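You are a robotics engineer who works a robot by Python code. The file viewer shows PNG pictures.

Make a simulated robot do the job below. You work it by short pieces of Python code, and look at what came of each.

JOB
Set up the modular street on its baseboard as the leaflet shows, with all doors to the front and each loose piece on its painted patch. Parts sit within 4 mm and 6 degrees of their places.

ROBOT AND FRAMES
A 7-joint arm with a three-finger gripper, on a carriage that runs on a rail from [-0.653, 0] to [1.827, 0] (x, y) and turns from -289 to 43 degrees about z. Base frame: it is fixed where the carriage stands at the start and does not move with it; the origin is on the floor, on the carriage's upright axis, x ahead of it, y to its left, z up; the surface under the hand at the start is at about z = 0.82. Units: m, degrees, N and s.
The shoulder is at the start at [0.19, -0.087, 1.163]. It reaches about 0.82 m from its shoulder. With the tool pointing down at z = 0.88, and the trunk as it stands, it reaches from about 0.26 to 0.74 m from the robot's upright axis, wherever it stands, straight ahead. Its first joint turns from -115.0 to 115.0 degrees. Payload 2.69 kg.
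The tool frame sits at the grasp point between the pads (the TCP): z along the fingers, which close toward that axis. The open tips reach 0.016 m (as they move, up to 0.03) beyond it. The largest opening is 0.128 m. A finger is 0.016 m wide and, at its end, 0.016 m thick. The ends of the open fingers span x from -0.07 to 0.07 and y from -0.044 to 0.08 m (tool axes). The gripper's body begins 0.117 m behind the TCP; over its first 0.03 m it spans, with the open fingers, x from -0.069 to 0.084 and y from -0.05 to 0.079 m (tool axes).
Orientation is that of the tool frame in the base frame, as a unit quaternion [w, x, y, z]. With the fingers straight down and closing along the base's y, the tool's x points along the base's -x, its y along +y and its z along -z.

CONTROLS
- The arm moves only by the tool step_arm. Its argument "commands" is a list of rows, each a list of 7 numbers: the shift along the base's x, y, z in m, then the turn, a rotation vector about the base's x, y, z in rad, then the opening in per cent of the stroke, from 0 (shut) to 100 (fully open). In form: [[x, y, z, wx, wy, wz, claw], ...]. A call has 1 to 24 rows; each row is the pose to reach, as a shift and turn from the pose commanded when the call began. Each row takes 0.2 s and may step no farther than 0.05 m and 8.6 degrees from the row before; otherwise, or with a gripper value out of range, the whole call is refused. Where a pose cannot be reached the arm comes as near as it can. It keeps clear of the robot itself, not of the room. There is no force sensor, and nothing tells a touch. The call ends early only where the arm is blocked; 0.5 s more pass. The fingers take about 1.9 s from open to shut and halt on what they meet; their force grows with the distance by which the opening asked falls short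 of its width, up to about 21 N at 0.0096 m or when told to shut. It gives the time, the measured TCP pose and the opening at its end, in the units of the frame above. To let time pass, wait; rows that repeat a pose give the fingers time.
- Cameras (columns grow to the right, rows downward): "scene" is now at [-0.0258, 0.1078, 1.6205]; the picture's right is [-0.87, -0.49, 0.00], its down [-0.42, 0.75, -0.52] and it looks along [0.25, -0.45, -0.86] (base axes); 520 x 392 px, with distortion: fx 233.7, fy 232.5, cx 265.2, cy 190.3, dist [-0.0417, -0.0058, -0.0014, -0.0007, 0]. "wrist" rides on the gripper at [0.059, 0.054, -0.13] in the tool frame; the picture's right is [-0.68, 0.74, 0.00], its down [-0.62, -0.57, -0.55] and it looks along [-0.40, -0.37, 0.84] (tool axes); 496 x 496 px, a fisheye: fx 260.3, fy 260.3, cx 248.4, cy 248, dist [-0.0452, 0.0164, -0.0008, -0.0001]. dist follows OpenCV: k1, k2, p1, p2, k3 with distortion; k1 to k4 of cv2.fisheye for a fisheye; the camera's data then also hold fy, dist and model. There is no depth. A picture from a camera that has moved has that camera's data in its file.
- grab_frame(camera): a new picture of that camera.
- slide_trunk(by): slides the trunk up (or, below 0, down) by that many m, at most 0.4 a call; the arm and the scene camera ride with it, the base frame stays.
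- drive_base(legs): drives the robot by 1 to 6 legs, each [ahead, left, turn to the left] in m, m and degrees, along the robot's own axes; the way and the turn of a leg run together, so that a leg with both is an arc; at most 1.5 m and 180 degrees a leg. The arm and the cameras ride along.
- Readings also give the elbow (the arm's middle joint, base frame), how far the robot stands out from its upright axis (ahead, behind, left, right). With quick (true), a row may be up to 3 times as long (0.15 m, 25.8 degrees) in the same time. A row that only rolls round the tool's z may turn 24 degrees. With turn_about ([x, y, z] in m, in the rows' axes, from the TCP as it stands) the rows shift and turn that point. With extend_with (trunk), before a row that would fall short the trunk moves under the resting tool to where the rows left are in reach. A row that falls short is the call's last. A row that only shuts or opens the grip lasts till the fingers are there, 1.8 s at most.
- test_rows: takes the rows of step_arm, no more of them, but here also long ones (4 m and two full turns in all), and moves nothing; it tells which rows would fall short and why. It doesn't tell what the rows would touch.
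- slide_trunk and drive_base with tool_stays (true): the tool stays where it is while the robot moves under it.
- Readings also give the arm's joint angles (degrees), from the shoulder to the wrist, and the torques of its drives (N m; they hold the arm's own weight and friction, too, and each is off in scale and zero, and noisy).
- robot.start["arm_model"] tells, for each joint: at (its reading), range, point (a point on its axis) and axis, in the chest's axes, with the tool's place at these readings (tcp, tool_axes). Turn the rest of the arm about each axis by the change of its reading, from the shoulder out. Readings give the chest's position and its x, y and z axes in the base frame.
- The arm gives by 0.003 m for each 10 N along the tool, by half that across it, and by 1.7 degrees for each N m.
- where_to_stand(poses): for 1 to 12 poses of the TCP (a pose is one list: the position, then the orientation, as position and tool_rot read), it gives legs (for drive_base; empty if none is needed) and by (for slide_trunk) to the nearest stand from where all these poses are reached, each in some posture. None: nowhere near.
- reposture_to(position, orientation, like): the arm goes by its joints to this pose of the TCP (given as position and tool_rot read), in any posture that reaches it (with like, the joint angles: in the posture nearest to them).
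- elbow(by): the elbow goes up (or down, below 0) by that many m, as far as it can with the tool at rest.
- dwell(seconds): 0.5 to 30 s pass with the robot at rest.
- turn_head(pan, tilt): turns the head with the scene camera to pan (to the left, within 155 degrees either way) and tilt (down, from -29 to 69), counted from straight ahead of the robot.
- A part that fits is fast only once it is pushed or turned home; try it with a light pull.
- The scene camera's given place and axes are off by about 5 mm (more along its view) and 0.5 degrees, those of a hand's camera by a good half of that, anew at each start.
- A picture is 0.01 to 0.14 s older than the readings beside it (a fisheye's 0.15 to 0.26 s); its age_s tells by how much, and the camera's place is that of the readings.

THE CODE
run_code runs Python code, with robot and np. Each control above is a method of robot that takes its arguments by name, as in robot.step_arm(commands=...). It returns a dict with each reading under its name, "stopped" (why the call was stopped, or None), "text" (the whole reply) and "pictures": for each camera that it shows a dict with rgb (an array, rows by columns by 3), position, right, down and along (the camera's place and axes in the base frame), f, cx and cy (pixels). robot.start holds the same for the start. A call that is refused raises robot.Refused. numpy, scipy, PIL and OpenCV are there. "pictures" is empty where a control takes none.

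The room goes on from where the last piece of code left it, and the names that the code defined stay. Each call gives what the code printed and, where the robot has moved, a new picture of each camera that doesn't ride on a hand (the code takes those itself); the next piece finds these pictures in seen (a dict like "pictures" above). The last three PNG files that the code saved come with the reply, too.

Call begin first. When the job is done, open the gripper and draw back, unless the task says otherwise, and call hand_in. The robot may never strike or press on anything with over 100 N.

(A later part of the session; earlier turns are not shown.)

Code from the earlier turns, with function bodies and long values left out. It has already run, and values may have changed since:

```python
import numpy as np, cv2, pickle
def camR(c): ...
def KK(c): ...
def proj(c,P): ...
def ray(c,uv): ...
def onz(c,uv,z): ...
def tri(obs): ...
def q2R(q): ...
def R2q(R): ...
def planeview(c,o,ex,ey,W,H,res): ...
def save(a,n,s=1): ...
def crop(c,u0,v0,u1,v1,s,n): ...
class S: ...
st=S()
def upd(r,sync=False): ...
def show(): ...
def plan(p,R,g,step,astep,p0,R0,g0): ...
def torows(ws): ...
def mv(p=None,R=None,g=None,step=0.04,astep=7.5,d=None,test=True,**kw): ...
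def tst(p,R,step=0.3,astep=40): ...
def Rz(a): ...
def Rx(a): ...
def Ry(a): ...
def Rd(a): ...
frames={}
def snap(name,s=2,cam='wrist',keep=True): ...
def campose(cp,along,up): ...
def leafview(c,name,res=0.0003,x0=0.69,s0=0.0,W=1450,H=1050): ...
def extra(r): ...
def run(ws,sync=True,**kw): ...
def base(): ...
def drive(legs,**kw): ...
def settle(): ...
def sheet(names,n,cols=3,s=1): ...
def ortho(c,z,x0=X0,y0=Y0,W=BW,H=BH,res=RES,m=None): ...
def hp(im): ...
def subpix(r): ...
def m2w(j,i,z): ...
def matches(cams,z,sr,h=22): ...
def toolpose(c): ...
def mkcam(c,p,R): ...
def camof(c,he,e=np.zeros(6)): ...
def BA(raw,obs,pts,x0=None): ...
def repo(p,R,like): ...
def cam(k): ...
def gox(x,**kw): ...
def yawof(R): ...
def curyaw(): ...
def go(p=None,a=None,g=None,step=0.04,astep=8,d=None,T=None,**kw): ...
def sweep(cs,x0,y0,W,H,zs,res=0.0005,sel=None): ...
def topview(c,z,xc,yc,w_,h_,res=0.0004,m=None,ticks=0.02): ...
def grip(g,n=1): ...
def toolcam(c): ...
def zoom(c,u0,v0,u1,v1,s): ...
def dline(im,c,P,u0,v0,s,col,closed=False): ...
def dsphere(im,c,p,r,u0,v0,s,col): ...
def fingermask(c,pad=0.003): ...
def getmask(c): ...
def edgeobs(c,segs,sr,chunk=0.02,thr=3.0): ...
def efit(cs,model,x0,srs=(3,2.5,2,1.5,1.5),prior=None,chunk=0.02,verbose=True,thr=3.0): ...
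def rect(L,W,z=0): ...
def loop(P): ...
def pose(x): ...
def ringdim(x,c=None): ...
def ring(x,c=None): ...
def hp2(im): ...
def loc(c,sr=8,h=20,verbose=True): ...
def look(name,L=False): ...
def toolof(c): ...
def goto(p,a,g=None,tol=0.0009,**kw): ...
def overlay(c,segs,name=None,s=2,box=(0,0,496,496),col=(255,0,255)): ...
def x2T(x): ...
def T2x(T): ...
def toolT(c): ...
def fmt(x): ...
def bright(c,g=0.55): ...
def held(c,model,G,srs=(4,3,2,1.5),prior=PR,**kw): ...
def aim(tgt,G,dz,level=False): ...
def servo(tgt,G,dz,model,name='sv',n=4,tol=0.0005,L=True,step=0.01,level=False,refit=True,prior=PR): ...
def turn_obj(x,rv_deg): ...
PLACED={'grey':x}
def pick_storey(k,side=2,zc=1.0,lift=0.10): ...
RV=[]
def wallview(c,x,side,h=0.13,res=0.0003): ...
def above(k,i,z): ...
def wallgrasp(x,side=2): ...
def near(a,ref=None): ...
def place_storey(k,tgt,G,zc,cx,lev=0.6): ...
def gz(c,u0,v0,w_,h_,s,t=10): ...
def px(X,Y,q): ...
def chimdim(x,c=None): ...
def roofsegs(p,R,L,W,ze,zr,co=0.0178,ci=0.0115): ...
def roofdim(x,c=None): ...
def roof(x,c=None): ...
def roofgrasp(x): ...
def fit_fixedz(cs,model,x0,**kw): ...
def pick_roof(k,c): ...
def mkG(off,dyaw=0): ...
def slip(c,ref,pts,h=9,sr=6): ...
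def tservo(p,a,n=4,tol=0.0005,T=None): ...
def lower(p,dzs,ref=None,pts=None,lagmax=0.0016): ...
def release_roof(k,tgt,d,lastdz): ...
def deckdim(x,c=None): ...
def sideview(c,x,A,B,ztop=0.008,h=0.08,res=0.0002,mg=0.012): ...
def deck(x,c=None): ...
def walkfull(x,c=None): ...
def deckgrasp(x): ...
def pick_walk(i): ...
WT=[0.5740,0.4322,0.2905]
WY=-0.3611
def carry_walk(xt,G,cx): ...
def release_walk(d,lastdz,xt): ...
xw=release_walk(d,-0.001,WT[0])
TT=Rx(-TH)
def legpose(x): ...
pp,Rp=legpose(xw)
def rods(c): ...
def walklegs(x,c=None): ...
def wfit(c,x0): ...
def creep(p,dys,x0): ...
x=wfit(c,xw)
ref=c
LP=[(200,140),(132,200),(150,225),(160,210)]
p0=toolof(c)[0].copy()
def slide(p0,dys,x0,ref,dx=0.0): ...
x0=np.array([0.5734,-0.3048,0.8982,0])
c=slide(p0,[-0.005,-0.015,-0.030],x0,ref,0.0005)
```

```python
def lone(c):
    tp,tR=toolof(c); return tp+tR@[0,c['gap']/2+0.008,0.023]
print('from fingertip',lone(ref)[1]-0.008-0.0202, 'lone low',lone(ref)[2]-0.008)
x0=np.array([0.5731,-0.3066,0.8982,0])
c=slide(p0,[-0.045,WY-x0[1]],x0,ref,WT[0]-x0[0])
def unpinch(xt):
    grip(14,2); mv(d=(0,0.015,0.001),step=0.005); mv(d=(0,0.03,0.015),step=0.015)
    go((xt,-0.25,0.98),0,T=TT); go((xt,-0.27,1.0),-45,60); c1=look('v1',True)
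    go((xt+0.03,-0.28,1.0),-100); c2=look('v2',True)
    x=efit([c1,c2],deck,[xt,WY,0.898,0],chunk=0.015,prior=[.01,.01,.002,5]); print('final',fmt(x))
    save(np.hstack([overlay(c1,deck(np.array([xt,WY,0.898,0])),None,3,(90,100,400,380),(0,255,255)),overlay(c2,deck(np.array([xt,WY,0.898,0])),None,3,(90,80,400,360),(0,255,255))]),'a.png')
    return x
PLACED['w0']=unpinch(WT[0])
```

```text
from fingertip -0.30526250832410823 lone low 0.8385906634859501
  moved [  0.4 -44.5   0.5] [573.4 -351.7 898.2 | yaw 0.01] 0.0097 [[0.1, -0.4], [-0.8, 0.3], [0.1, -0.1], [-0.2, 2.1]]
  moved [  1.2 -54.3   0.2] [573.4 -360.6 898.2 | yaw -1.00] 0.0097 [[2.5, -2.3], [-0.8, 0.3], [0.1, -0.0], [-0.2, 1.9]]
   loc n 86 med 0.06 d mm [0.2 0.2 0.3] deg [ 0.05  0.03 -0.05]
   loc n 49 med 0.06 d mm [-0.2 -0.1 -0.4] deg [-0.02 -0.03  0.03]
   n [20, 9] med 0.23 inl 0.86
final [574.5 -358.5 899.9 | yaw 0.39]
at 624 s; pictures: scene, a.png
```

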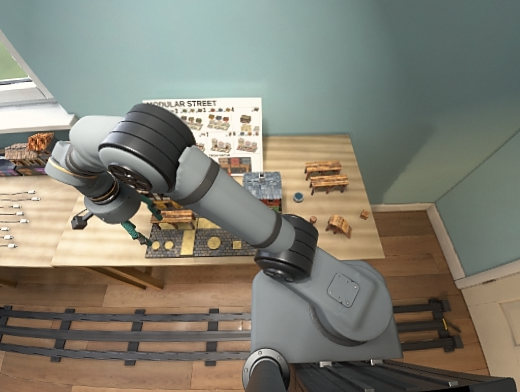

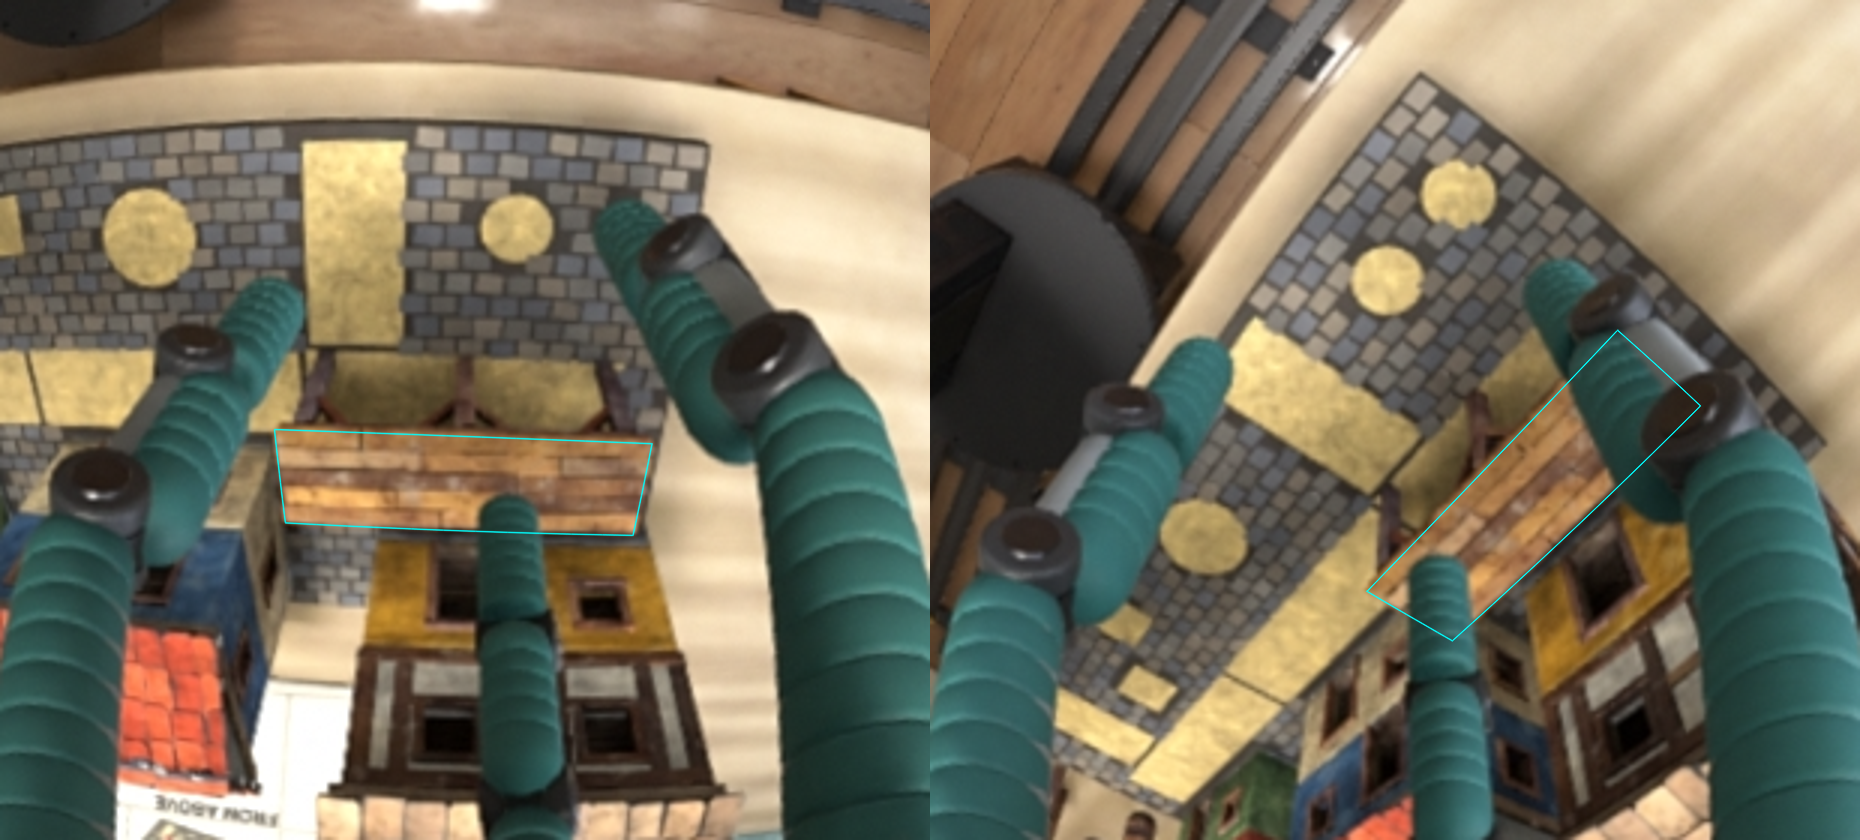

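```python
def topcheck(xt):
    go((xt+0.03,-0.28,1.02),0,40); go((xt+0.05,-0.28,1.02),95); c3=look('v3',True); show()
    for cs in ([c3],[frames['v1_'],frames['v2_'],c3]):
        x=fit_fixedz(cs,deck,[xt,WY,0.8982,0],chunk=0.015); print(fmt(x))
    print(fmt(efit(cs,deck,x,chunk=0.015)))
    overlay(c3,deck(np.array([xt,WY,0.898,0])),'a.png',3,(90,30,400,310),(0,255,255)); return x
PLACED['w0']=topcheck(WT[0])
```

```text
loc n 71 med 0.04 d mm [-0.7  0.3 -0.3] deg [ 0.01 -0.03  0.03]
t 630.6 p [ 0.6224 -0.2813  1.02  ] cmd-meas mm [1.6 1.3 0. ] rot [ 0.  0. -0.] gap 0.0517 q [-41.8, -35.6, 39.4, 75.7, -21.6, 76.6, -130.2] stop None
   n [24] med 0.15 inl 0.92
[574.7 -359.4 898.2 | yaw 0.40]
   n [21, 8, 23] med 0.21 inl 0.87
[574.5 -359.5 898.2 | yaw 0.37]
   n [20, 8, 24] med 0.22 inl 0.88
[574.6 -359.3 899.1 | yaw 0.42]
at 631 s; pictures: scene, a.png
```

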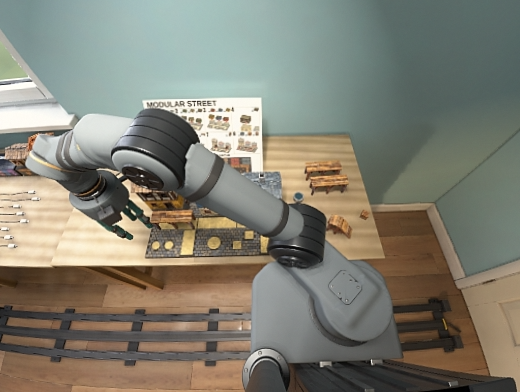

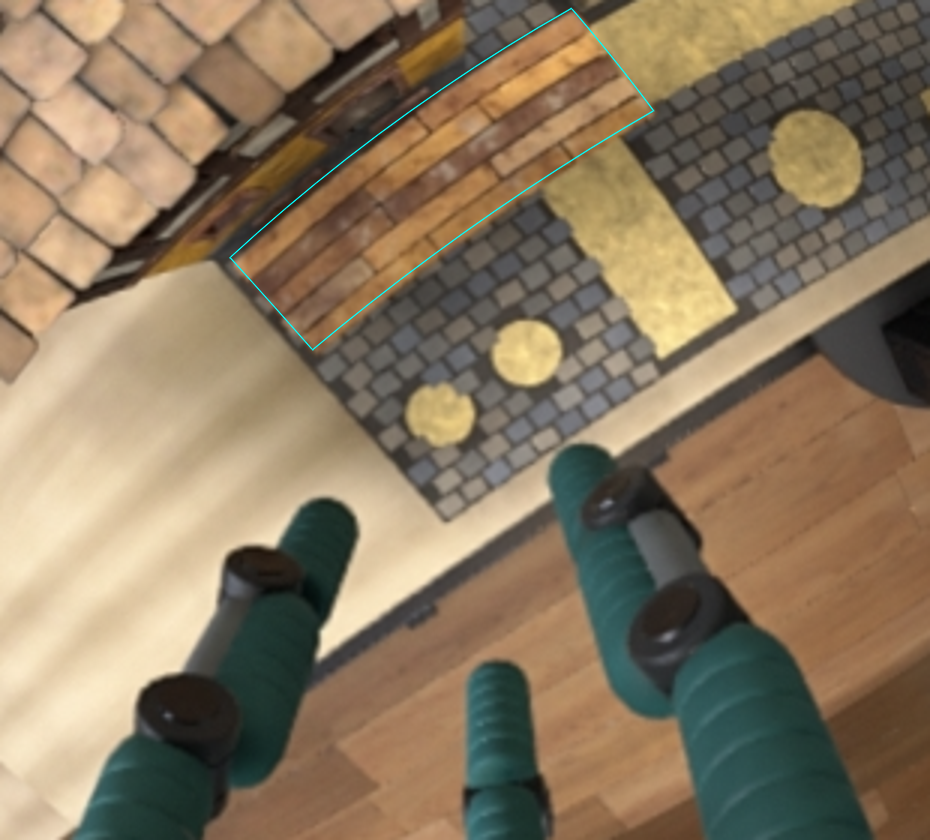

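```python
def pinch_slide(xw,xt):
    pp,Rp=legpose(xw)
    go((pp[0],-0.25,max(st.p[2],0.98)),0,14); go((pp[0],min(pp[1]+0.045,-0.225),0.96),0,T=TT)
    go(pp+[0,0.035,0.012],xw[3],T=TT,step=0.015); show()
    c=tservo(pp+[0,0.022,0.003],xw[3],T=TT,n=3)
    c=creep(pp+[0,0,0.0007],[0.012,0.006,0.0],xw)
    gap=grip(0,2); c=loc(look('sv')); frames['sv_']=c; ref=c; p0=toolof(c)[0].copy(); print('gap',gap); assert 0.008<gap<0.012
    x0=np.array([p0[0],lone(c)[1]-0.008-0.0201,0.8982,0]); print('held at',fmt(x0),'fit',fmt(wfit(c,xw)))
    D=WY-x0[1]; dys=[D*f for f in ((0.15,0.5,0.85,1) if abs(D)>0.01 else (1,))]
    c=slide(p0,dys,x0,ref,xt-x0[0])
    for it in range(2):
        e=p0+[xt-x0[0],D,0]-toolof(c)[0]
        if np.abs(e[:2]).max()>0.0006: c=slide(p0,[D],x0,ref,xt-x0[0])
    grip(14,2); mv(d=(0,0.015,0.001),step=0.005); mv(d=(0,0.03,0.015),step=0.015)
    go((xt,-0.25,0.98),0,T=TT); go((xt,-0.27,1.0),-45,50); c1=look('v1',True); frames['v2_']=c1
    return topcheck(xt)
PLACED['w0']=pinch_slide(PLACED['w0'],WT[0])
```

```text
t 636.6 p [ 0.5742 -0.2913  0.8839] cmd-meas mm [ 0.1  1.1 -0.4] rot [ 0.2 -0.1  0.2] gap 0.0176 q [-51.2, -50.9, 57.4, 105.3, -79.8, 59.4, 51.4] stop None
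  err [  0.6 -12.3  -9.8] [ 0.08 -0.05  0.05]
  err [-0.2  0.8  1. ] [ 0.08 -0.05  0.1 ]
  err [-0.2 -0.3 -0.1] [ 0.08 -0.05  0.07]
  at [-0.9 12.1  0.5] [573.6 -357.6 898.2 | yaw -0.29] (12, 0.26577808842620976, 0.75)
  at [-0.   6.   0.6] [573.4 -357.6 898.2 | yaw -0.59] (12, 0.17576245985491226, 1.0)
  at [-0.2  0.5 -0.4] [573.8 -356.8 898.2 | yaw 0.16] (13, 0.23585875083691926, 0.8461538461538461)
   loc n 41 med 0.09 d mm [ 0.3 -0.6  0.2] deg [-0.07 -0.08  0.05]
gap 0.0099
held at [574.6 -360.5 898.2 | yaw 0.00] fit [574.1 -361.9 898.2 | yaw 0.30]
  moved [-1. -1. -0.] [573.5 -362.9 898.2 | yaw 0.28] 0.0099 [[0.1, -0.1], [0.0, -0.1], [0.1, -0.1], [0.0, -0.1]]
   loc n 91 med 0.07 d mm [-0.3 -0.2  0.1] deg [ 0.02  0.03 -0.04]
   loc n 77 med 0.04 d mm [-1.   0.5 -0.3] deg [ 0.02 -0.03  0.09]
t 658.1 p [ 0.6238 -0.2817  1.0196] cmd-meas mm [0.2 1.7 0.4] rot [ 0.1 -0.2  0.1] gap 0.0513 q [-40.0, -38.2, 40.4, 74.0, -22.1, 77.6, -129.8] stop None
   n [24] med 0.14 inl 0.92
[574.0 -361.4 898.2 | yaw -0.03]
   n [13, 13, 24] med 0.17 inl 0.88
[574.0 -361.5 898.2 | yaw -0.01]
   n [13, 13, 24] med 0.15 inl 0.92
[573.9 -361.4 898.7 | yaw 0.04]
at 658 s; pictures: scene, a.png
```

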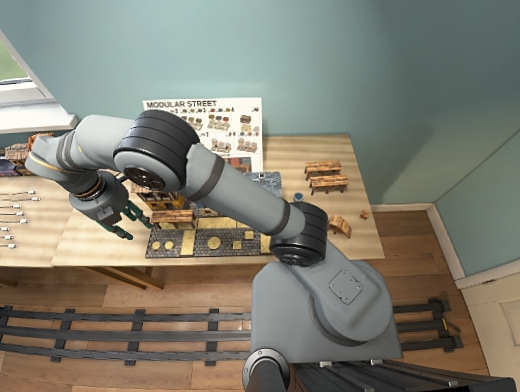

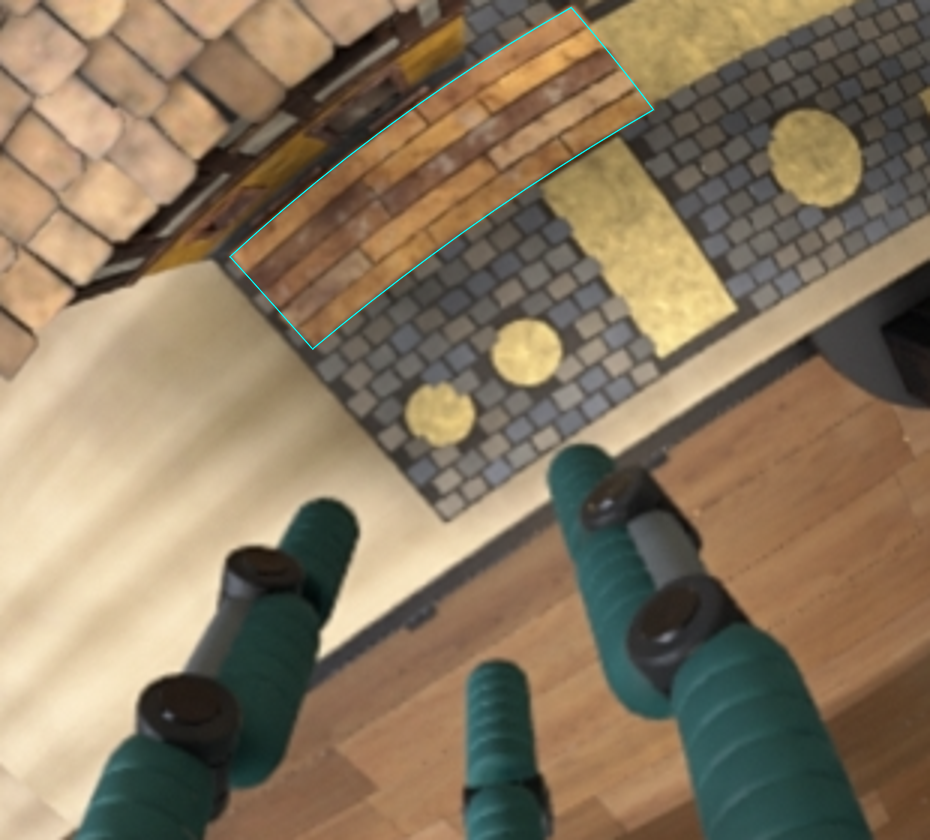

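```python
go((0.52,-0.30,1.03),0,61); gox(-0.27); go((0.05,-0.34,1.03),0)
G_=pick_walk(1); ref=frames['h1_']; x,G2=held(ref,deck,G_,prior=[.002,.002,.0005,2,.5,.5]); 
gx=T2x(np.block([[Rd(0),np.zeros((3,1))],[np.zeros((1,3)),1]])@G2); print(fmt(gx))
G=mkG((gx[0],0.0099,-0.0123),0.1)
p,d=carry_walk(WT[1],G,-0.04)
```

```text
base [-0.2774, 0.002, -90.7] None
   n [18] med 0.23 inl 0.94
[16.4 -495.5 886.0 | yaw 3.32] [16.1 -496.4 886.0 | yaw 3.30]
t 671.8 p [ 0.0167 -0.506   0.899 ] cmd-meas mm [ 0.3  0.9 -1. ] rot [-0.   0.1 -0.2] gap 0.0781 q [-10.1, -33.5, 45.2, 98.4, -10.8, 42.2, -61.8] stop None
   n [14] med 0.21 inl 0.71
before [16.2 -496.7 886.0 | yaw 3.19]
gap 0.0627
gap 0.0627
   n [10] med 0.51 inl 0.50
gripped [15.8 -495.8 886.0 | yaw 3.48] [0.0008 0.0098 0.013 ]
   n [12] med 0.23 inl 0.67
lifted [13.9 -494.7 896.5 | yaw 4.09 tilt -0.23 0.07] [0.0008 0.0106 0.0117] 0.0627
   n [12] med 0.23 inl 0.67
[-0.8 10.6 -11.7 | yaw 0.52 tilt -0.17 0.15]
base [-0.0423, 0.0013, -90.9] None
t 685.9 p [ 0.4346 -0.314   0.9227] cmd-meas mm [-1.6 -0.9 -1.4] rot [0.2 0.1 0. ] gap 0.0627 q [-34.5, -39.2, 44.2, 93.0, -13.2, 49.7, -30.1] stop None
  err [-1.4 -0.9 -5.2] [0.19 0.03 0.01]
  err [0.1 0.5 0.6] [ 0.23 -0.   -0.02]
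[[-0.1, 0.0], [-0.3, 0.1], [-0.2, 0.3], [0.0, 0.1], [-0.1, 0.0]]
  dz 4.0 at [-0.1  0.5  4.9] lag 0.9 gap 0.0627 [[-0.1, 0.0], [-0.3, 0.1], [-0.2, 0.3], [0.0, 0.1], [-0.1, 0.0]]
  dz 2.0 at [-0.3  0.5  2.4] lag 0.4 gap 0.0627 [[-0.1, 0.1], [-0.3, -0.0], [-0.1, 0.3], [0.1, 0.0], [-0.0, -0.1]]
  dz 0.5 at [-0.3  0.4  1.2] lag 0.7 gap 0.0627 [[-0.1, 0.1], [-0.3, 0.1], [-0.1, 0.2], [0.1, -0.0], [-0.1, -0.0]]
  dz -1.0 at [-0.3  0.3  1.2] lag 2.2 gap 0.0627 [[-0.1, 0.1], [-0.3, 0.1], [-0.1, 0.3], [0.0, 0.1], [-0.1, -0.0]]
at 691 s; pictures: scene, a.png
```

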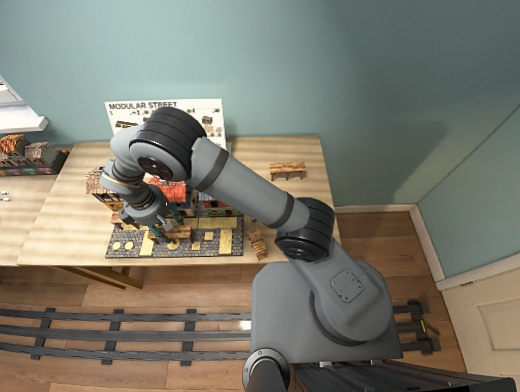

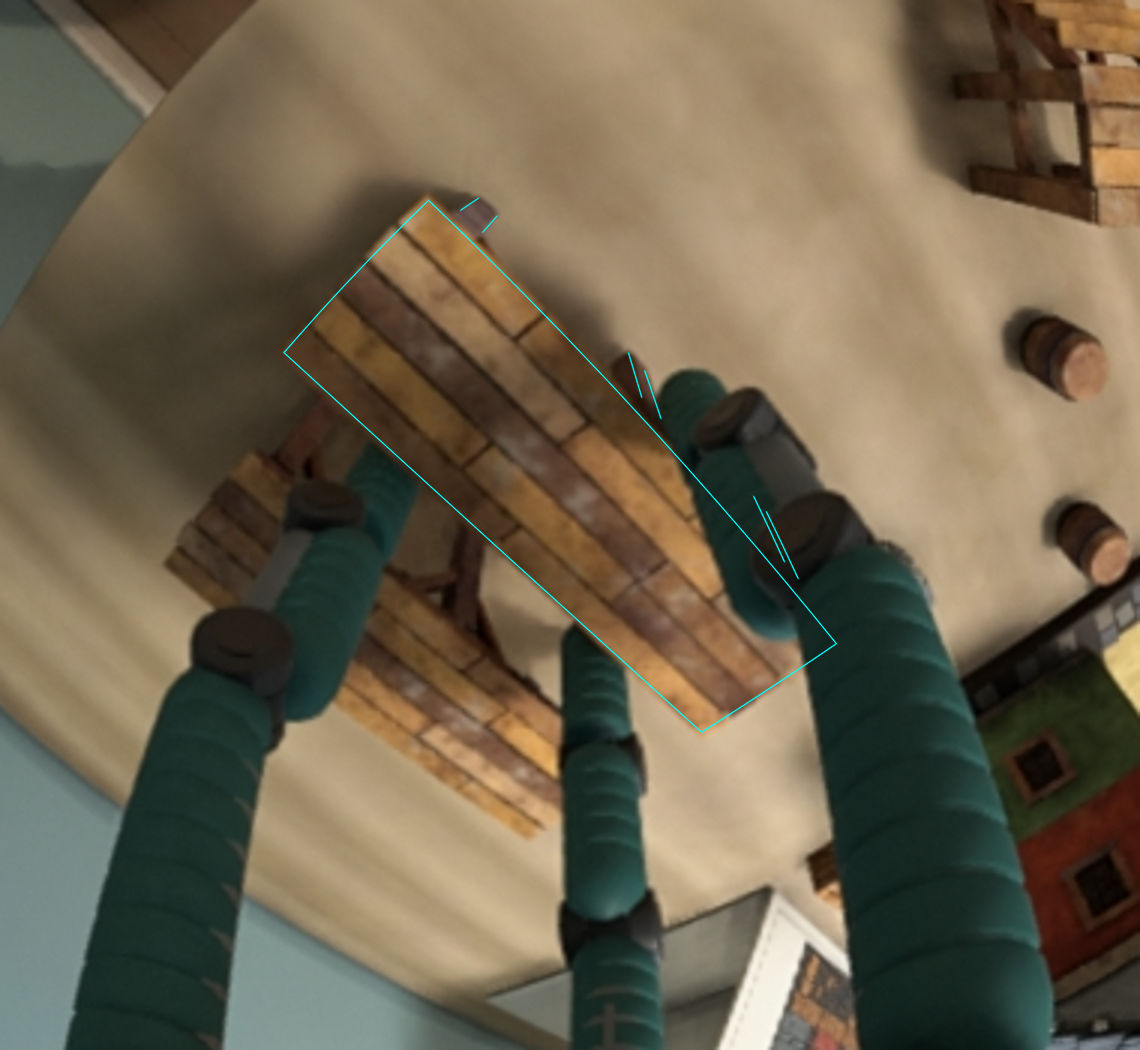

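```python
xw=release_walk(d,-0.001,WT[1]); go(d=(0,0.03,0.02))
PLACED['w1']=pinch_slide(xw,WT[1])
```

```text
loc n 49 med 0.06 d mm [0.3 0.5 0.6] deg [0.02 0.05 0.11]
   n [18] med 0.30 inl 0.83
set [432.0 -304.8 898.2 | yaw -0.00]
t 700.6 p [ 0.4344 -0.2347  0.8867] cmd-meas mm [-2.4 -0.9 -3.2] rot [0.2 0.3 0.2] gap 0.0176 q [-51.2, -59.1, 58.2, 101.4, -72.6, 64.1, 49.1] stop None
  err [ -1.7 -12.9 -12.4] [0.16 0.24 0.19]
  err [ 0.6 -0.7  1.3] [-0.09 -0.24 -0.19]
  err [0.5 0.2 0.3] [-0.1  -0.26 -0.16]
  at [-0.4 13.2  0.7] [431.9 -304.2 898.2 | yaw 0.61] (14, 0.5415358475454111, 0.5714285714285714)
  at [-0.5  4.8  0.1] [431.8 -301.7 898.2 | yaw 1.08] (13, 0.2959315082187166, 0.7692307692307693)
  at [0.5 0.1 0.1] [432.2 -304.2 898.2 | yaw -0.49] (15, 0.3075959583996657, 0.7333333333333333)
   loc n 43 med 0.06 d mm [-0.3 -0.4  0.1] deg [ 0.01 -0.   -0.03]
gap 0.01
held at [432.5 -305.5 898.2 | yaw 0.00] fit [432.3 -306.9 898.2 | yaw -0.02]
  moved [-0.3 -8.1 -0.2] [431.9 -314.2 898.2 | yaw -0.44] 0.01 [[1.1, -1.1], [0.6, -0.1], [0.0, -0.0], [0.0, 0.1]]
  moved [ -0.7 -28.5   1.1] [431.8 -333.8 898.2 | yaw -0.13] 0.01 [[0.6, -1.7], [-0.8, 0.0], [0.0, -0.0], [0.0, 0.1]]
  moved [ -0.8 -46.7   0.1] [431.8 -352.2 898.2 | yaw -0.24] 0.01 [[1.2, -1.6], [-1.0, -0.0], [-1.0, -1.0], [0.0, 0.0]]
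  moved [ -0.8 -55.6  -0.1] [432.1 -364.2 898.2 | yaw 1.30] 0.01 [[-0.6, 1.1], [-0.6, -0.3], [-1.0, -1.0], [0.0, 0.7]]
   loc n 74 med 0.05 d mm [ 0.6 -0.5 -0.1] deg [-0.03  0.06 -0.06]
   loc n 83 med 0.04 d mm [-0.8 -0.3  0. ] deg [-0.03 -0.05  0.1 ]
t 729.5 p [ 0.4823 -0.2771  1.0201] cmd-meas mm [-0.1 -2.9 -0.1] rot [-0.2 -0.2  0.2] gap 0.0511 q [-37.8, -41.0, 40.9, 72.9, -22.1, 78.5, -129.4] stop None
   n [24] med 0.11 inl 0.96
[431.7 -361.0 898.2 | yaw 0.33]
   n [12, 12, 24] med 0.18 inl 0.88
[431.7 -361.0 898.2 | yaw 0.30]
   n [13, 13, 24] med 0.18 inl 0.80
[431.7 -360.9 898.4 | yaw 0.32]
at 730 s; pictures: scene, a.png
```

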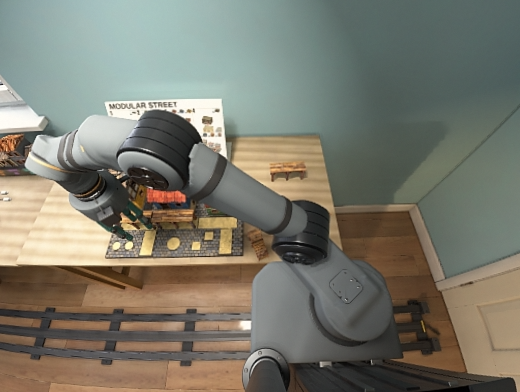

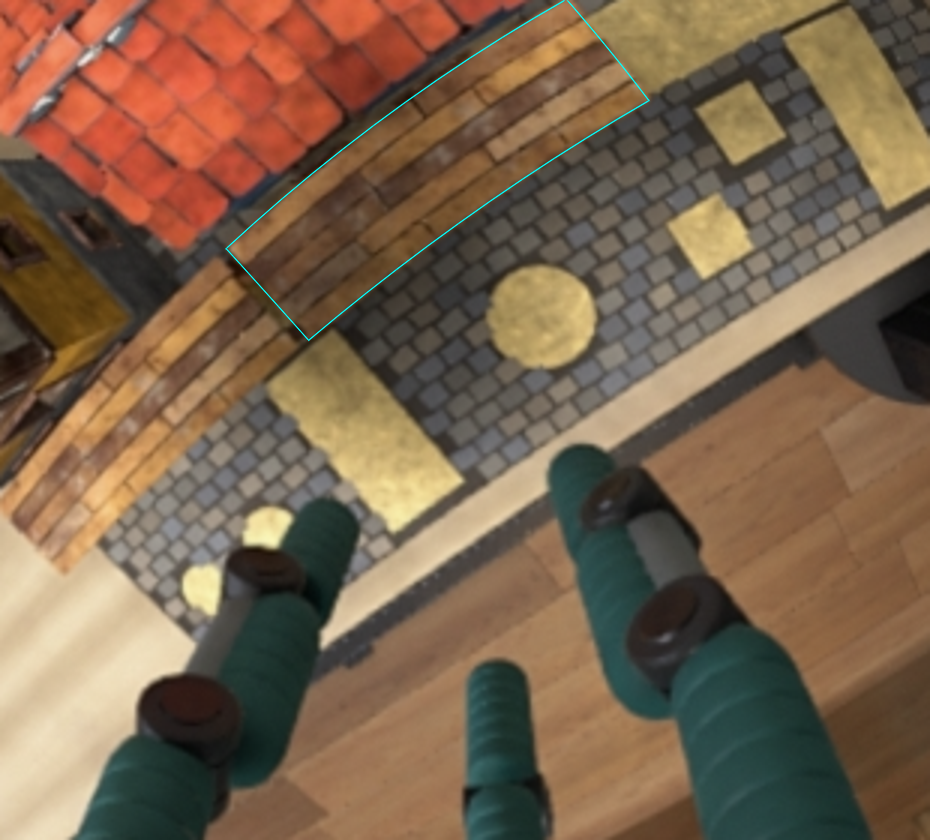

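```python
go((0.38,-0.30,1.03),0,61); gox(-0.27); go((0.05,-0.34,1.03),0)
G_=pick_walk(2); ref=frames['h1_']; x,G2=held(ref,deck,G_,prior=[.002,.002,.0005,2,.5,.5]); 
gx=T2x(np.block([[Rd(0),np.zeros((3,1))],[np.zeros((1,3)),1]])@G2); print(fmt(gx))
G=mkG((gx[0],0.0099,-0.0123),0.1)
p,d=carry_walk(WT[2],G,-0.18)
```

```text
base [-0.2756, -0.0014, -90.9] None
   n [19] med 0.25 inl 0.89
[27.8 -565.8 886.0 | yaw 3.13] [28.3 -566.0 886.0 | yaw 3.55]
t 742.8 p [ 0.0289 -0.576   0.898 ] cmd-meas mm [-0.5  0.5  0. ] rot [-0.2  0.1  0.2] gap 0.078 q [-10.5, -27.6, 55.0, 76.0, -14.9, 57.3, -71.3] stop None
   n [13] med 0.18 inl 0.92
before [27.3 -566.0 886.0 | yaw 3.03]
gap 0.0627
gap 0.0627
   n [11] med 0.37 inl 0.82
gripped [26.7 -565.5 886.0 | yaw 2.99] [0.0014 0.0098 0.0122]
   n [12] med 0.18 inl 0.92
lifted [27.9 -567.7 894.9 | yaw 3.09 tilt -0.32 0.12] [0.0013 0.0101 0.0116] 0.0627
   n [12] med 0.18 inl 0.92
[-1.3 10.1 -11.6 | yaw 0.08 tilt -0.51 0.31]
base [-0.1741, -0.0011, -90.9] None
t 756.5 p [ 0.293  -0.315   0.9218] cmd-meas mm [-1.2  0.1 -0.5] rot [0.  0.1 0.1] gap 0.0627 q [-30.6, -43.4, 44.1, 93.5, -12.9, 49.3, -29.6] stop None
  err [-0.7 -0.3 -3.9] [0.04 0.06 0.08]
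  err [ 0.2 -0.   0.3] [0.03 0.11 0.09]
[[-0.2, 0.2], [-0.0, -0.1], [-0.1, 0.3], [-0.2, 0.0], [0.5, 0.5]]
  dz 4.0 at [ 0.8 -0.9  3.6] lag -0.4 gap 0.0627 [[-0.2, 0.3], [0.1, -0.1], [-0.0, 0.3], [-0.2, -0.0], [0.5, 0.5]]
  dz 2.0 at [-0.1  0.1  2.6] lag 0.6 gap 0.0627 [[-0.2, 0.2], [0.0, -0.1], [-0.0, 0.2], [-0.2, -0.0], [0.4, -0.3]]
  dz 0.5 at [-0.1  0.   0.5] lag -0.0 gap 0.0627 [[-0.2, 0.2], [0.0, -0.1], [0.0, 0.2], [-0.2, 0.0], [0.4, -0.3]]
  dz -1.0 at [-0.3 -0.1  0.3] lag 1.3 gap 0.0627 [[-0.2, 0.2], [0.0, -0.1], [-0.0, 0.3], [-0.2, 0.0], [1.4, 0.6]]
at 763 s; pictures: scene, a.png
```

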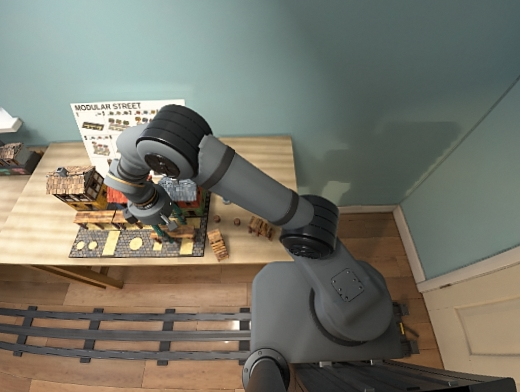

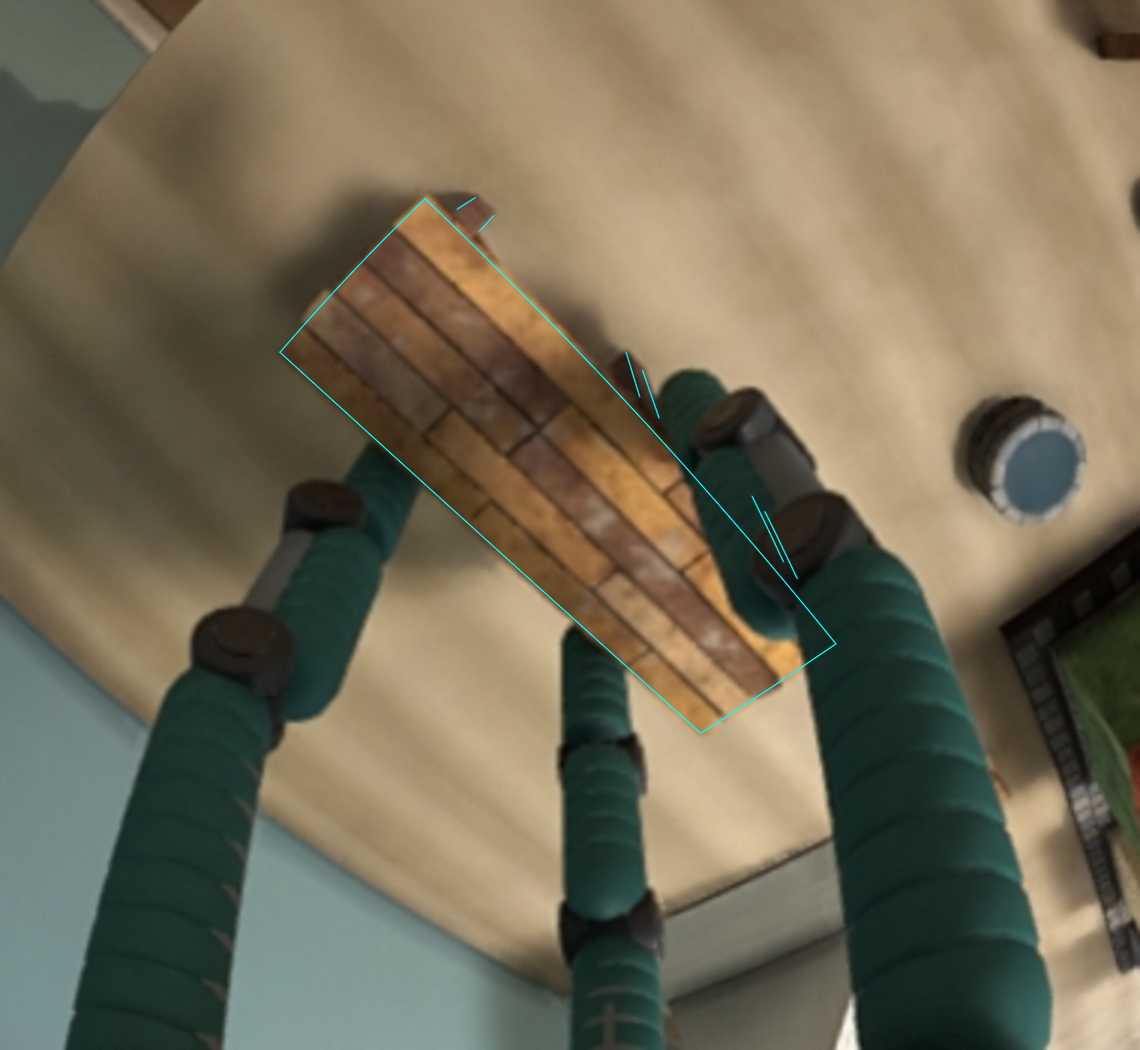

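```python
xw=release_walk(d,-0.001,WT[2]); go(d=(0,0.03,0.02))
PLACED['w2']=pinch_slide(xw,WT[2])
go((0.20,-0.30,1.03),0,70); gox(-0.40,tool_stays=True)
STV=[]
for p_,a_ in [((0.07,-0.31,0.945),20),((0.06,-0.40,0.93),100),((0.10,-0.33,0.96),-40),((0.02,-0.30,0.945),-30),((0.05,-0.33,0.945),-120),((-0.03,-0.36,0.945),70)]:
    go((st.p[0],st.p[1],0.96)); go(np.r_[p_[:2],0.96],a_); go(p_); STV.append(look('st%d'%len(STV))); show()
sheet(['st%d'%i for i in range(6)],'b.png',3,1.3)
```

```text
loc n 15 med 0.04 d mm [-0.2 -0.7  0.3] deg [-0.04 -0.    0.01]
   n [18] med 0.22 inl 0.89
set [291.1 -303.7 898.2 | yaw -0.10]
t 772.0 p [ 0.2903 -0.2335  0.8824] cmd-meas mm [ 0.8 -0.9  1.1] rot [ 0.2 -0.3  0.2] gap 0.0172 q [-47.8, -63.6, 59.0, 100.5, -71.2, 64.6, 48.6] stop None
  err [ -0.2 -13.5  -8.9] [-0.02 -0.23  0.13]
  err [-0.6  0.1  0.3] [ 0.09  0.1  -0.2 ]
  err [ 0.6 -0.4 -0.2] [ 0.05  0.16 -0.24]
  at [ 0.5 11.4  0.8] [290.4 -302.0 898.2 | yaw -0.23] (14, 0.21806664177660418, 0.5714285714285714)
  at [0.4 5.3 0.9] [290.1 -302.2 898.2 | yaw -1.03] (14, 0.15738125295927624, 0.5714285714285714)
  at [-0.3  0.2 -0.1] [290.1 -302.7 898.2 | yaw 0.41] (14, 0.3812913783795473, 0.5714285714285714)
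   loc n 25 med 0.07 d mm [ 1.3 -1.8 -0.2] deg [-0.01 -0.01 -0.02]
gap 0.0096
held at [290.9 -304.4 898.2 | yaw 0.00] fit [289.9 -304.8 898.2 | yaw -0.69]
  moved [ 0.7 -9.7  0.2] [291.2 -314.5 898.2 | yaw 1.00] 0.0096 [[-1.0, -0.6], [-0.7, -0.9], [0.0, -0.0], [-0.2, -0.1]]
  moved [ -0.8 -27.3   0.6] [289.9 -331.8 898.2 | yaw -0.23] 0.0096 [[-0.1, -1.0], [-0.7, -1.2], [0.1, -0.1], [-0.2, -0.0]]
  moved [ -0.4 -48.3   0.3] [290.6 -353.1 898.2 | yaw 1.16] 0.0096 [[-0.1, -1.6], [0.6, 0.3], [0.1, -0.1], [-0.1, 0.1]]
  moved [ -0.5 -56.6   0.2] [289.5 -362.1 898.2 | yaw -0.77] 0.0096 [[-5.2, 0.3], [0.6, 0.2], [0.2, -0.2], [-0.0, 0.3]]
   loc n 71 med 0.04 d mm [-0.  -1.7  0.4] deg [-0.03 -0.01 -0.1 ]
   loc n 64 med 0.05 d mm [-0.1  0.   0.1] deg [ 0.01 -0.13  0.03]
t 799.7 p [ 0.3412 -0.2798  1.0196] cmd-meas mm [-0.7 -0.2  0.4] rot [ 0.  -0.3  0.1] gap 0.0508 q [-35.4, -43.5, 40.3, 74.2, -22.0, 77.6, -128.8] stop None
   n [24] med 0.16 inl 0.96
[290.2 -360.6 898.2 | yaw -0.46]
   n [13, 13, 24] med 0.20 inl 0.94
[290.2 -360.7 898.2 | yaw -0.46]
   n [13, 13, 24] med 0.18 inl 0.98
[290.2 -360.6 898.5 | yaw -0.49]
base [-0.4022, 0.0011, -90.7] None
t 811.2 p [ 0.0678 -0.3107  0.9459] cmd-meas mm [ 2.2  0.7 -0.9] rot [ 0.  -0.1  0.1] gap 0.0901 q [-25.6, -50.4, 43.5, 87.3, -15.3, 57.5, -50.1] stop None
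t 815.3 p [ 0.0583 -0.398   0.9312] cmd-meas mm [ 1.7 -2.  -1.2] rot [-0.1  0.2  0.2] gap 0.0901 q [-22.1, -43.2, 50.2, 77.0, -16.4, 61.5, -142.0] stop None
t 820.7 p [ 0.0981 -0.3301  0.9608] cmd-meas mm [ 1.9  0.1 -0.8] rot [-0.  -0.1 -0. ] gap 0.0901 q [-33.8, -38.7, 45.4, 79.5, -17.7, 64.9, 4.0] stop None
t 823.4 p [ 0.0178 -0.3005  0.9478] cmd-meas mm [ 2.2  0.5 -2.8] rot [0.  0.  0.1] gap 0.0901 q [-21.1, -55.6, 36.2, 101.9, -12.8, 48.8, 3.2] stop None
t 828.0 p [ 0.049  -0.3281  0.9473] cmd-meas mm [ 1.  -1.9 -2.3] rot [ 0.2 -0.   0.2] gap 0.0901 q [-28.2, -43.9, 39.9, 94.4, -14.3, 53.2, 87.5] stop None
t 835.6 p [-0.0322 -0.3595  0.9461] cmd-meas mm [ 2.2 -0.5 -1.1] rot [0.2 0.1 0.1] gap 0.0901 q [-10.9, -57.1, 35.4, 104.1, -12.4, 46.9, -104.8] stop None
at 836 s; pictures: scene, a.png, b.png
```

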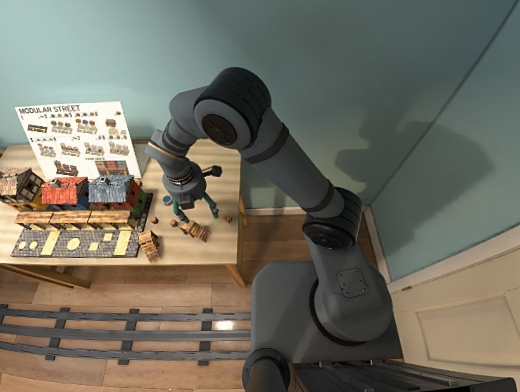

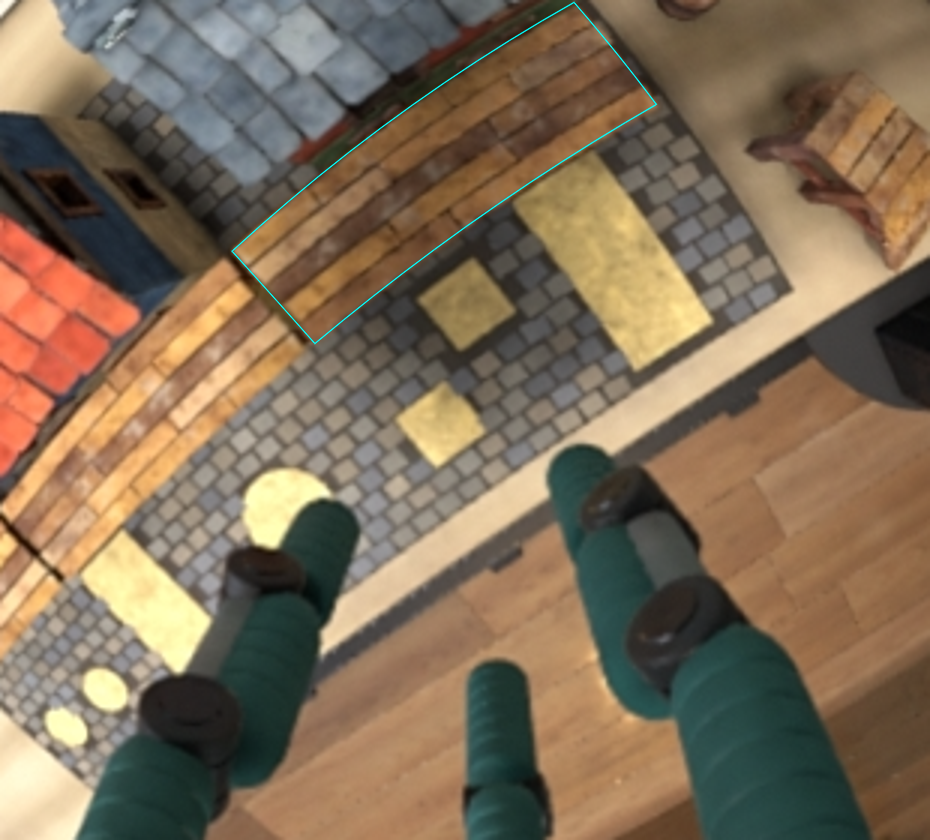

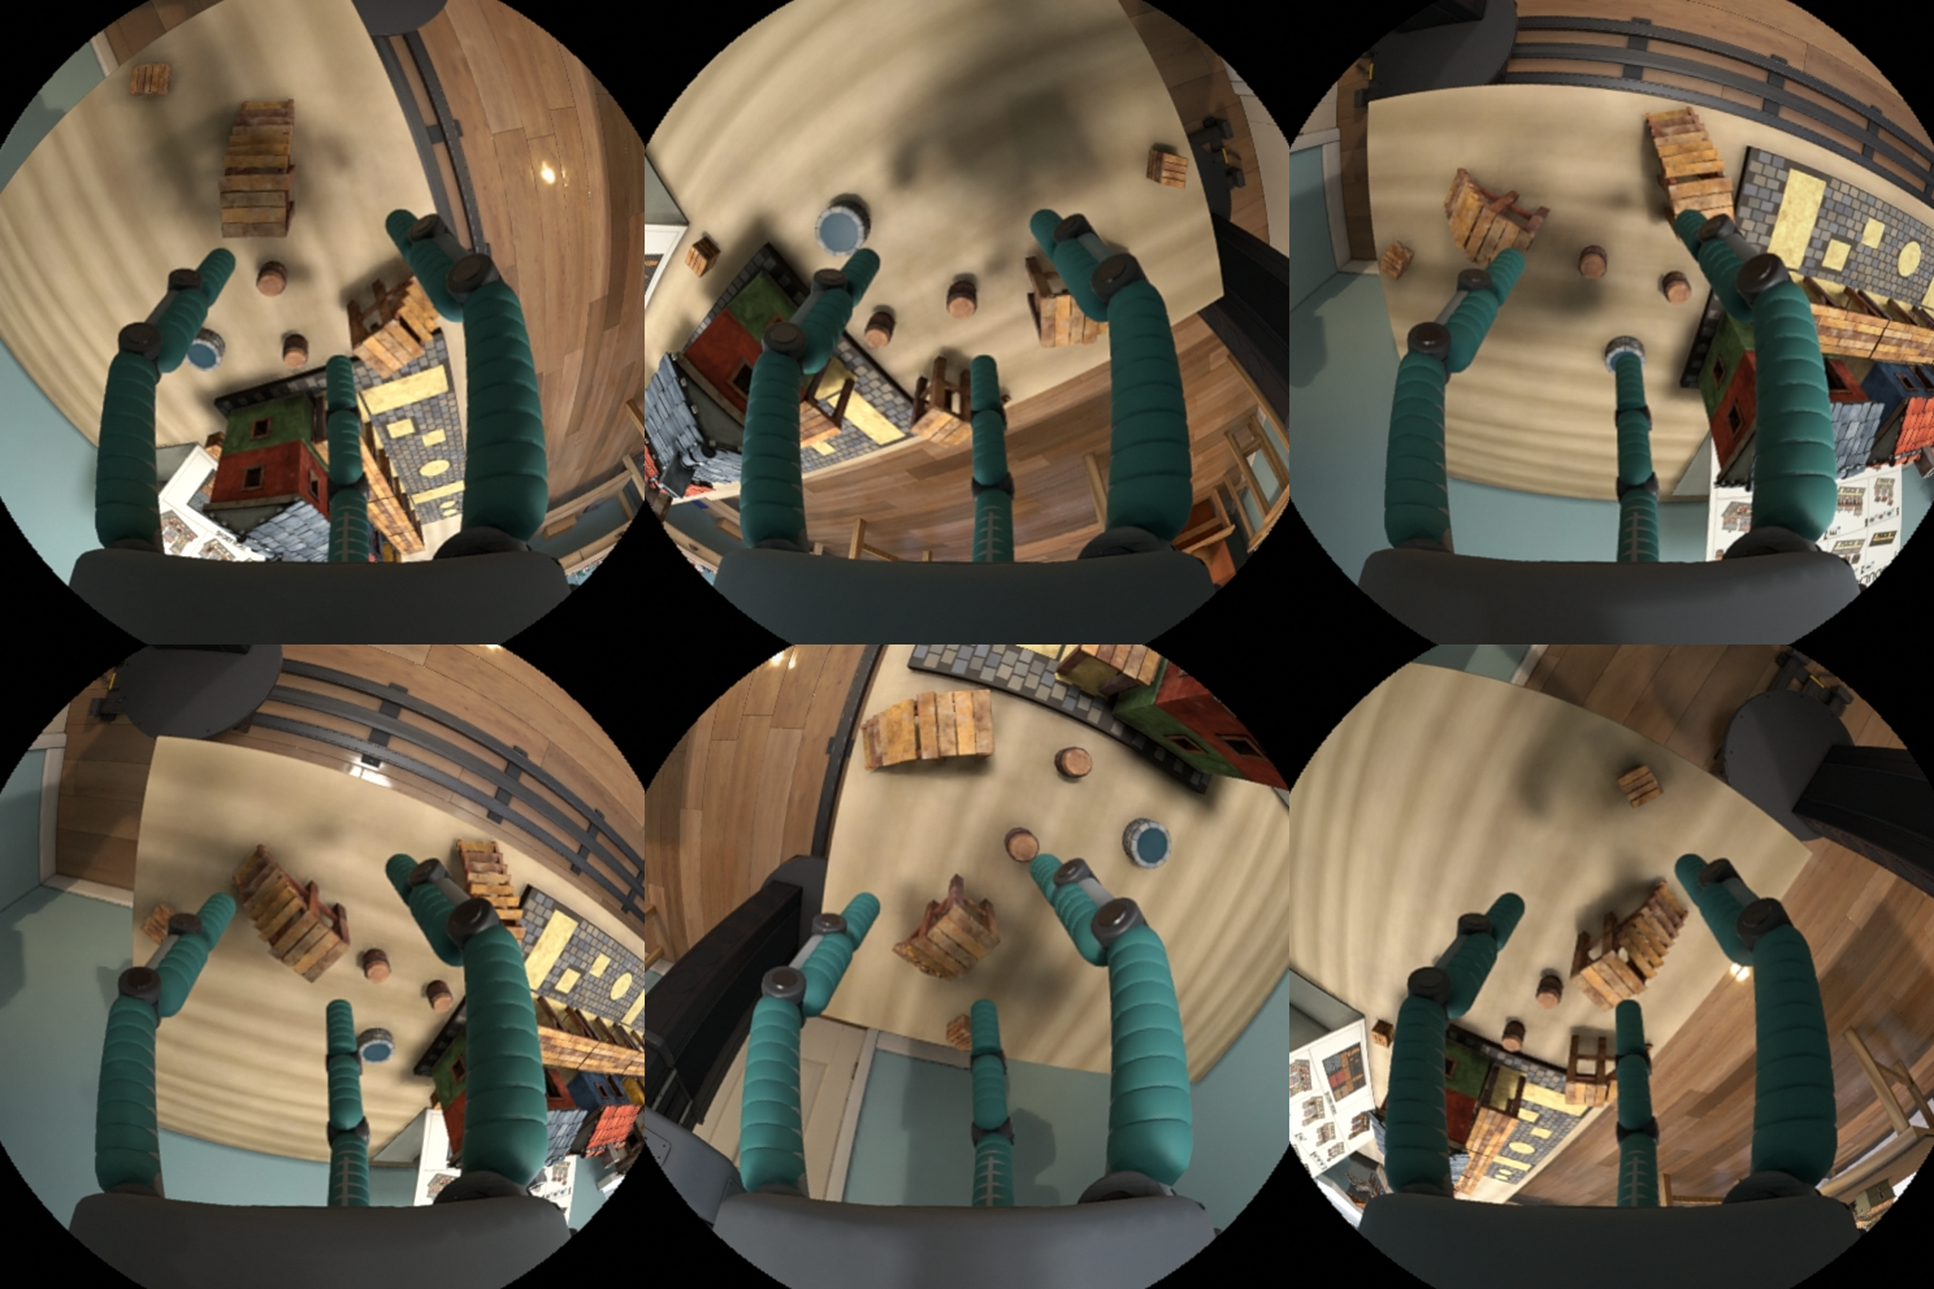

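```python
zs=np.arange(0.874,0.896,0.002); print(np.c_[zs,sweep(STV,0.045,-0.36,100,100,zs)].round(3).tolist())
save(np.hstack([topview(STV[0],0.886,0.005,-0.33,0.12,0.12,0.0002,ticks=0.01),topview(STV[3],0.886,0.005,-0.33,0.12,0.12,0.0002,ticks=0.01),topview(STV[4],0.886,0.145,-0.28,0.12,0.12,0.0002,ticks=0.01)]),'a.png')
```

```text
[[0.874, 0.074], [0.876, 0.087], [0.878, 0.112], [0.88, 0.151], [0.882, 0.199], [0.884, 0.244], [0.886, 0.264], [0.888, 0.219], [0.89, 0.132], [0.892, 0.084], [0.894, 0.059], [0.896, 0.038]]
at 836 s; pictures: a.png
```

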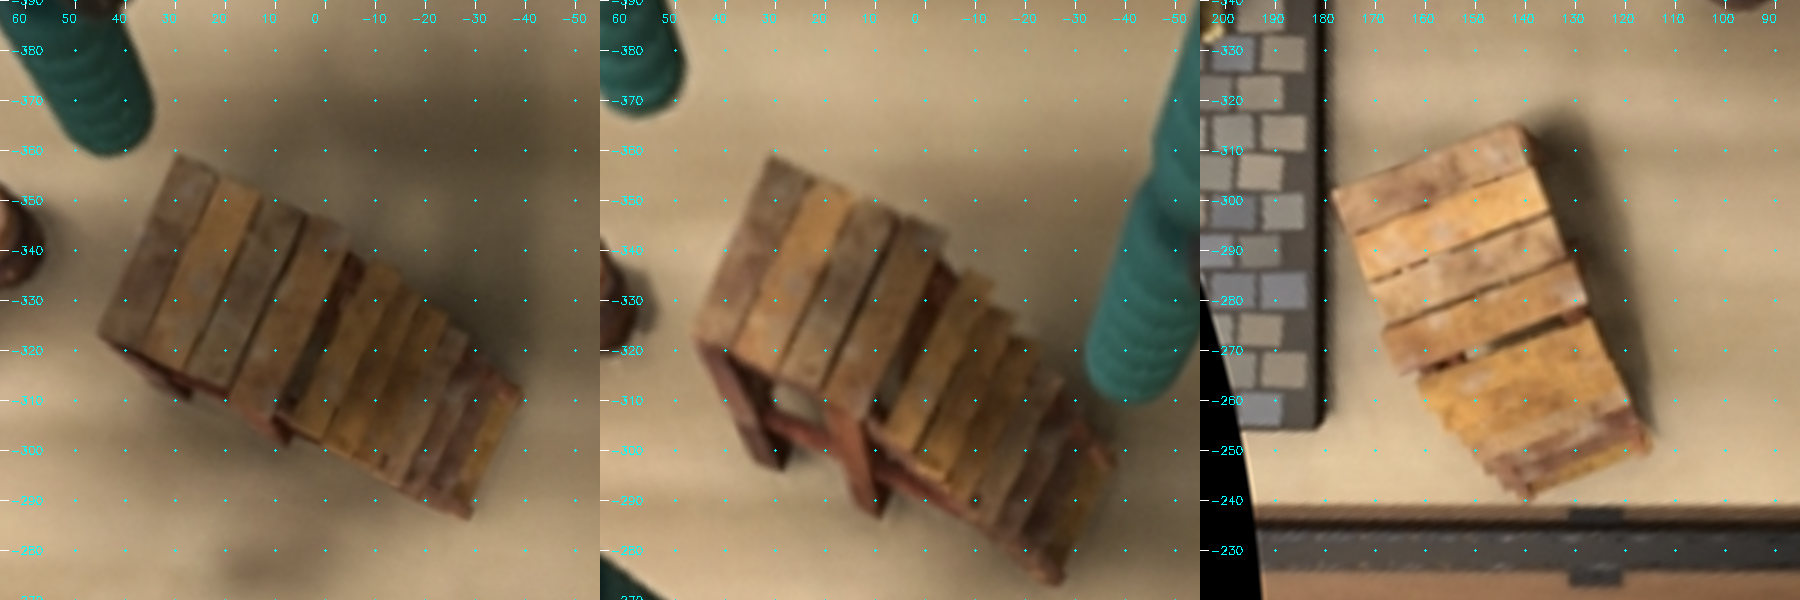

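```python
ALLR=STV+RV+[frames['wk0_'],frames['wk1_']]
SA=efit(ALLR,deckdim,[0.020,-0.333,0.8857,67,0.040,0.039],chunk=0.013,srs=(2.5,2,1.5,1.5)); print(SA)
SB=efit(ALLR,deckdim,[0.153,-0.291,0.8857,20,0.040,0.039],chunk=0.013,srs=(2.5,2,1.5,1.5)); print(SB)
sv=lambda c,x,s: sideview(c,x,(s*0.0195,-0.0195,0),(s*0.0195,0.07,0),res=0.00016)
save(np.vstack([np.hstack([sv(STV[5],SB,-1),sv(STV[0],SB,-1)]),np.hstack([sv(STV[5],SA,-1),sv(STV[1],SA,-1)]),np.hstack([sv(frames['wk2_'],SA,-1),sv(frames['h1_'],SA,-1)])]),'a.png')
```

```text
n [10, 4, 6, 12, 12, 9, 12, 12, 12, 12, 11, 0, 12, 12, 12, 12] med 0.40 inl 0.62
[ 0.0212 -0.3332  0.8858 65.3152  0.0398  0.0398]
   n [12, 8, 5, 0, 12, 8, 12, 12, 12, 6, 6, 0, 5, 12, 4, 5] med 0.43 inl 0.71
[ 0.1538 -0.2909  0.8853 21.4104  0.0401  0.0397]
at 836 s; pictures: a.png
```

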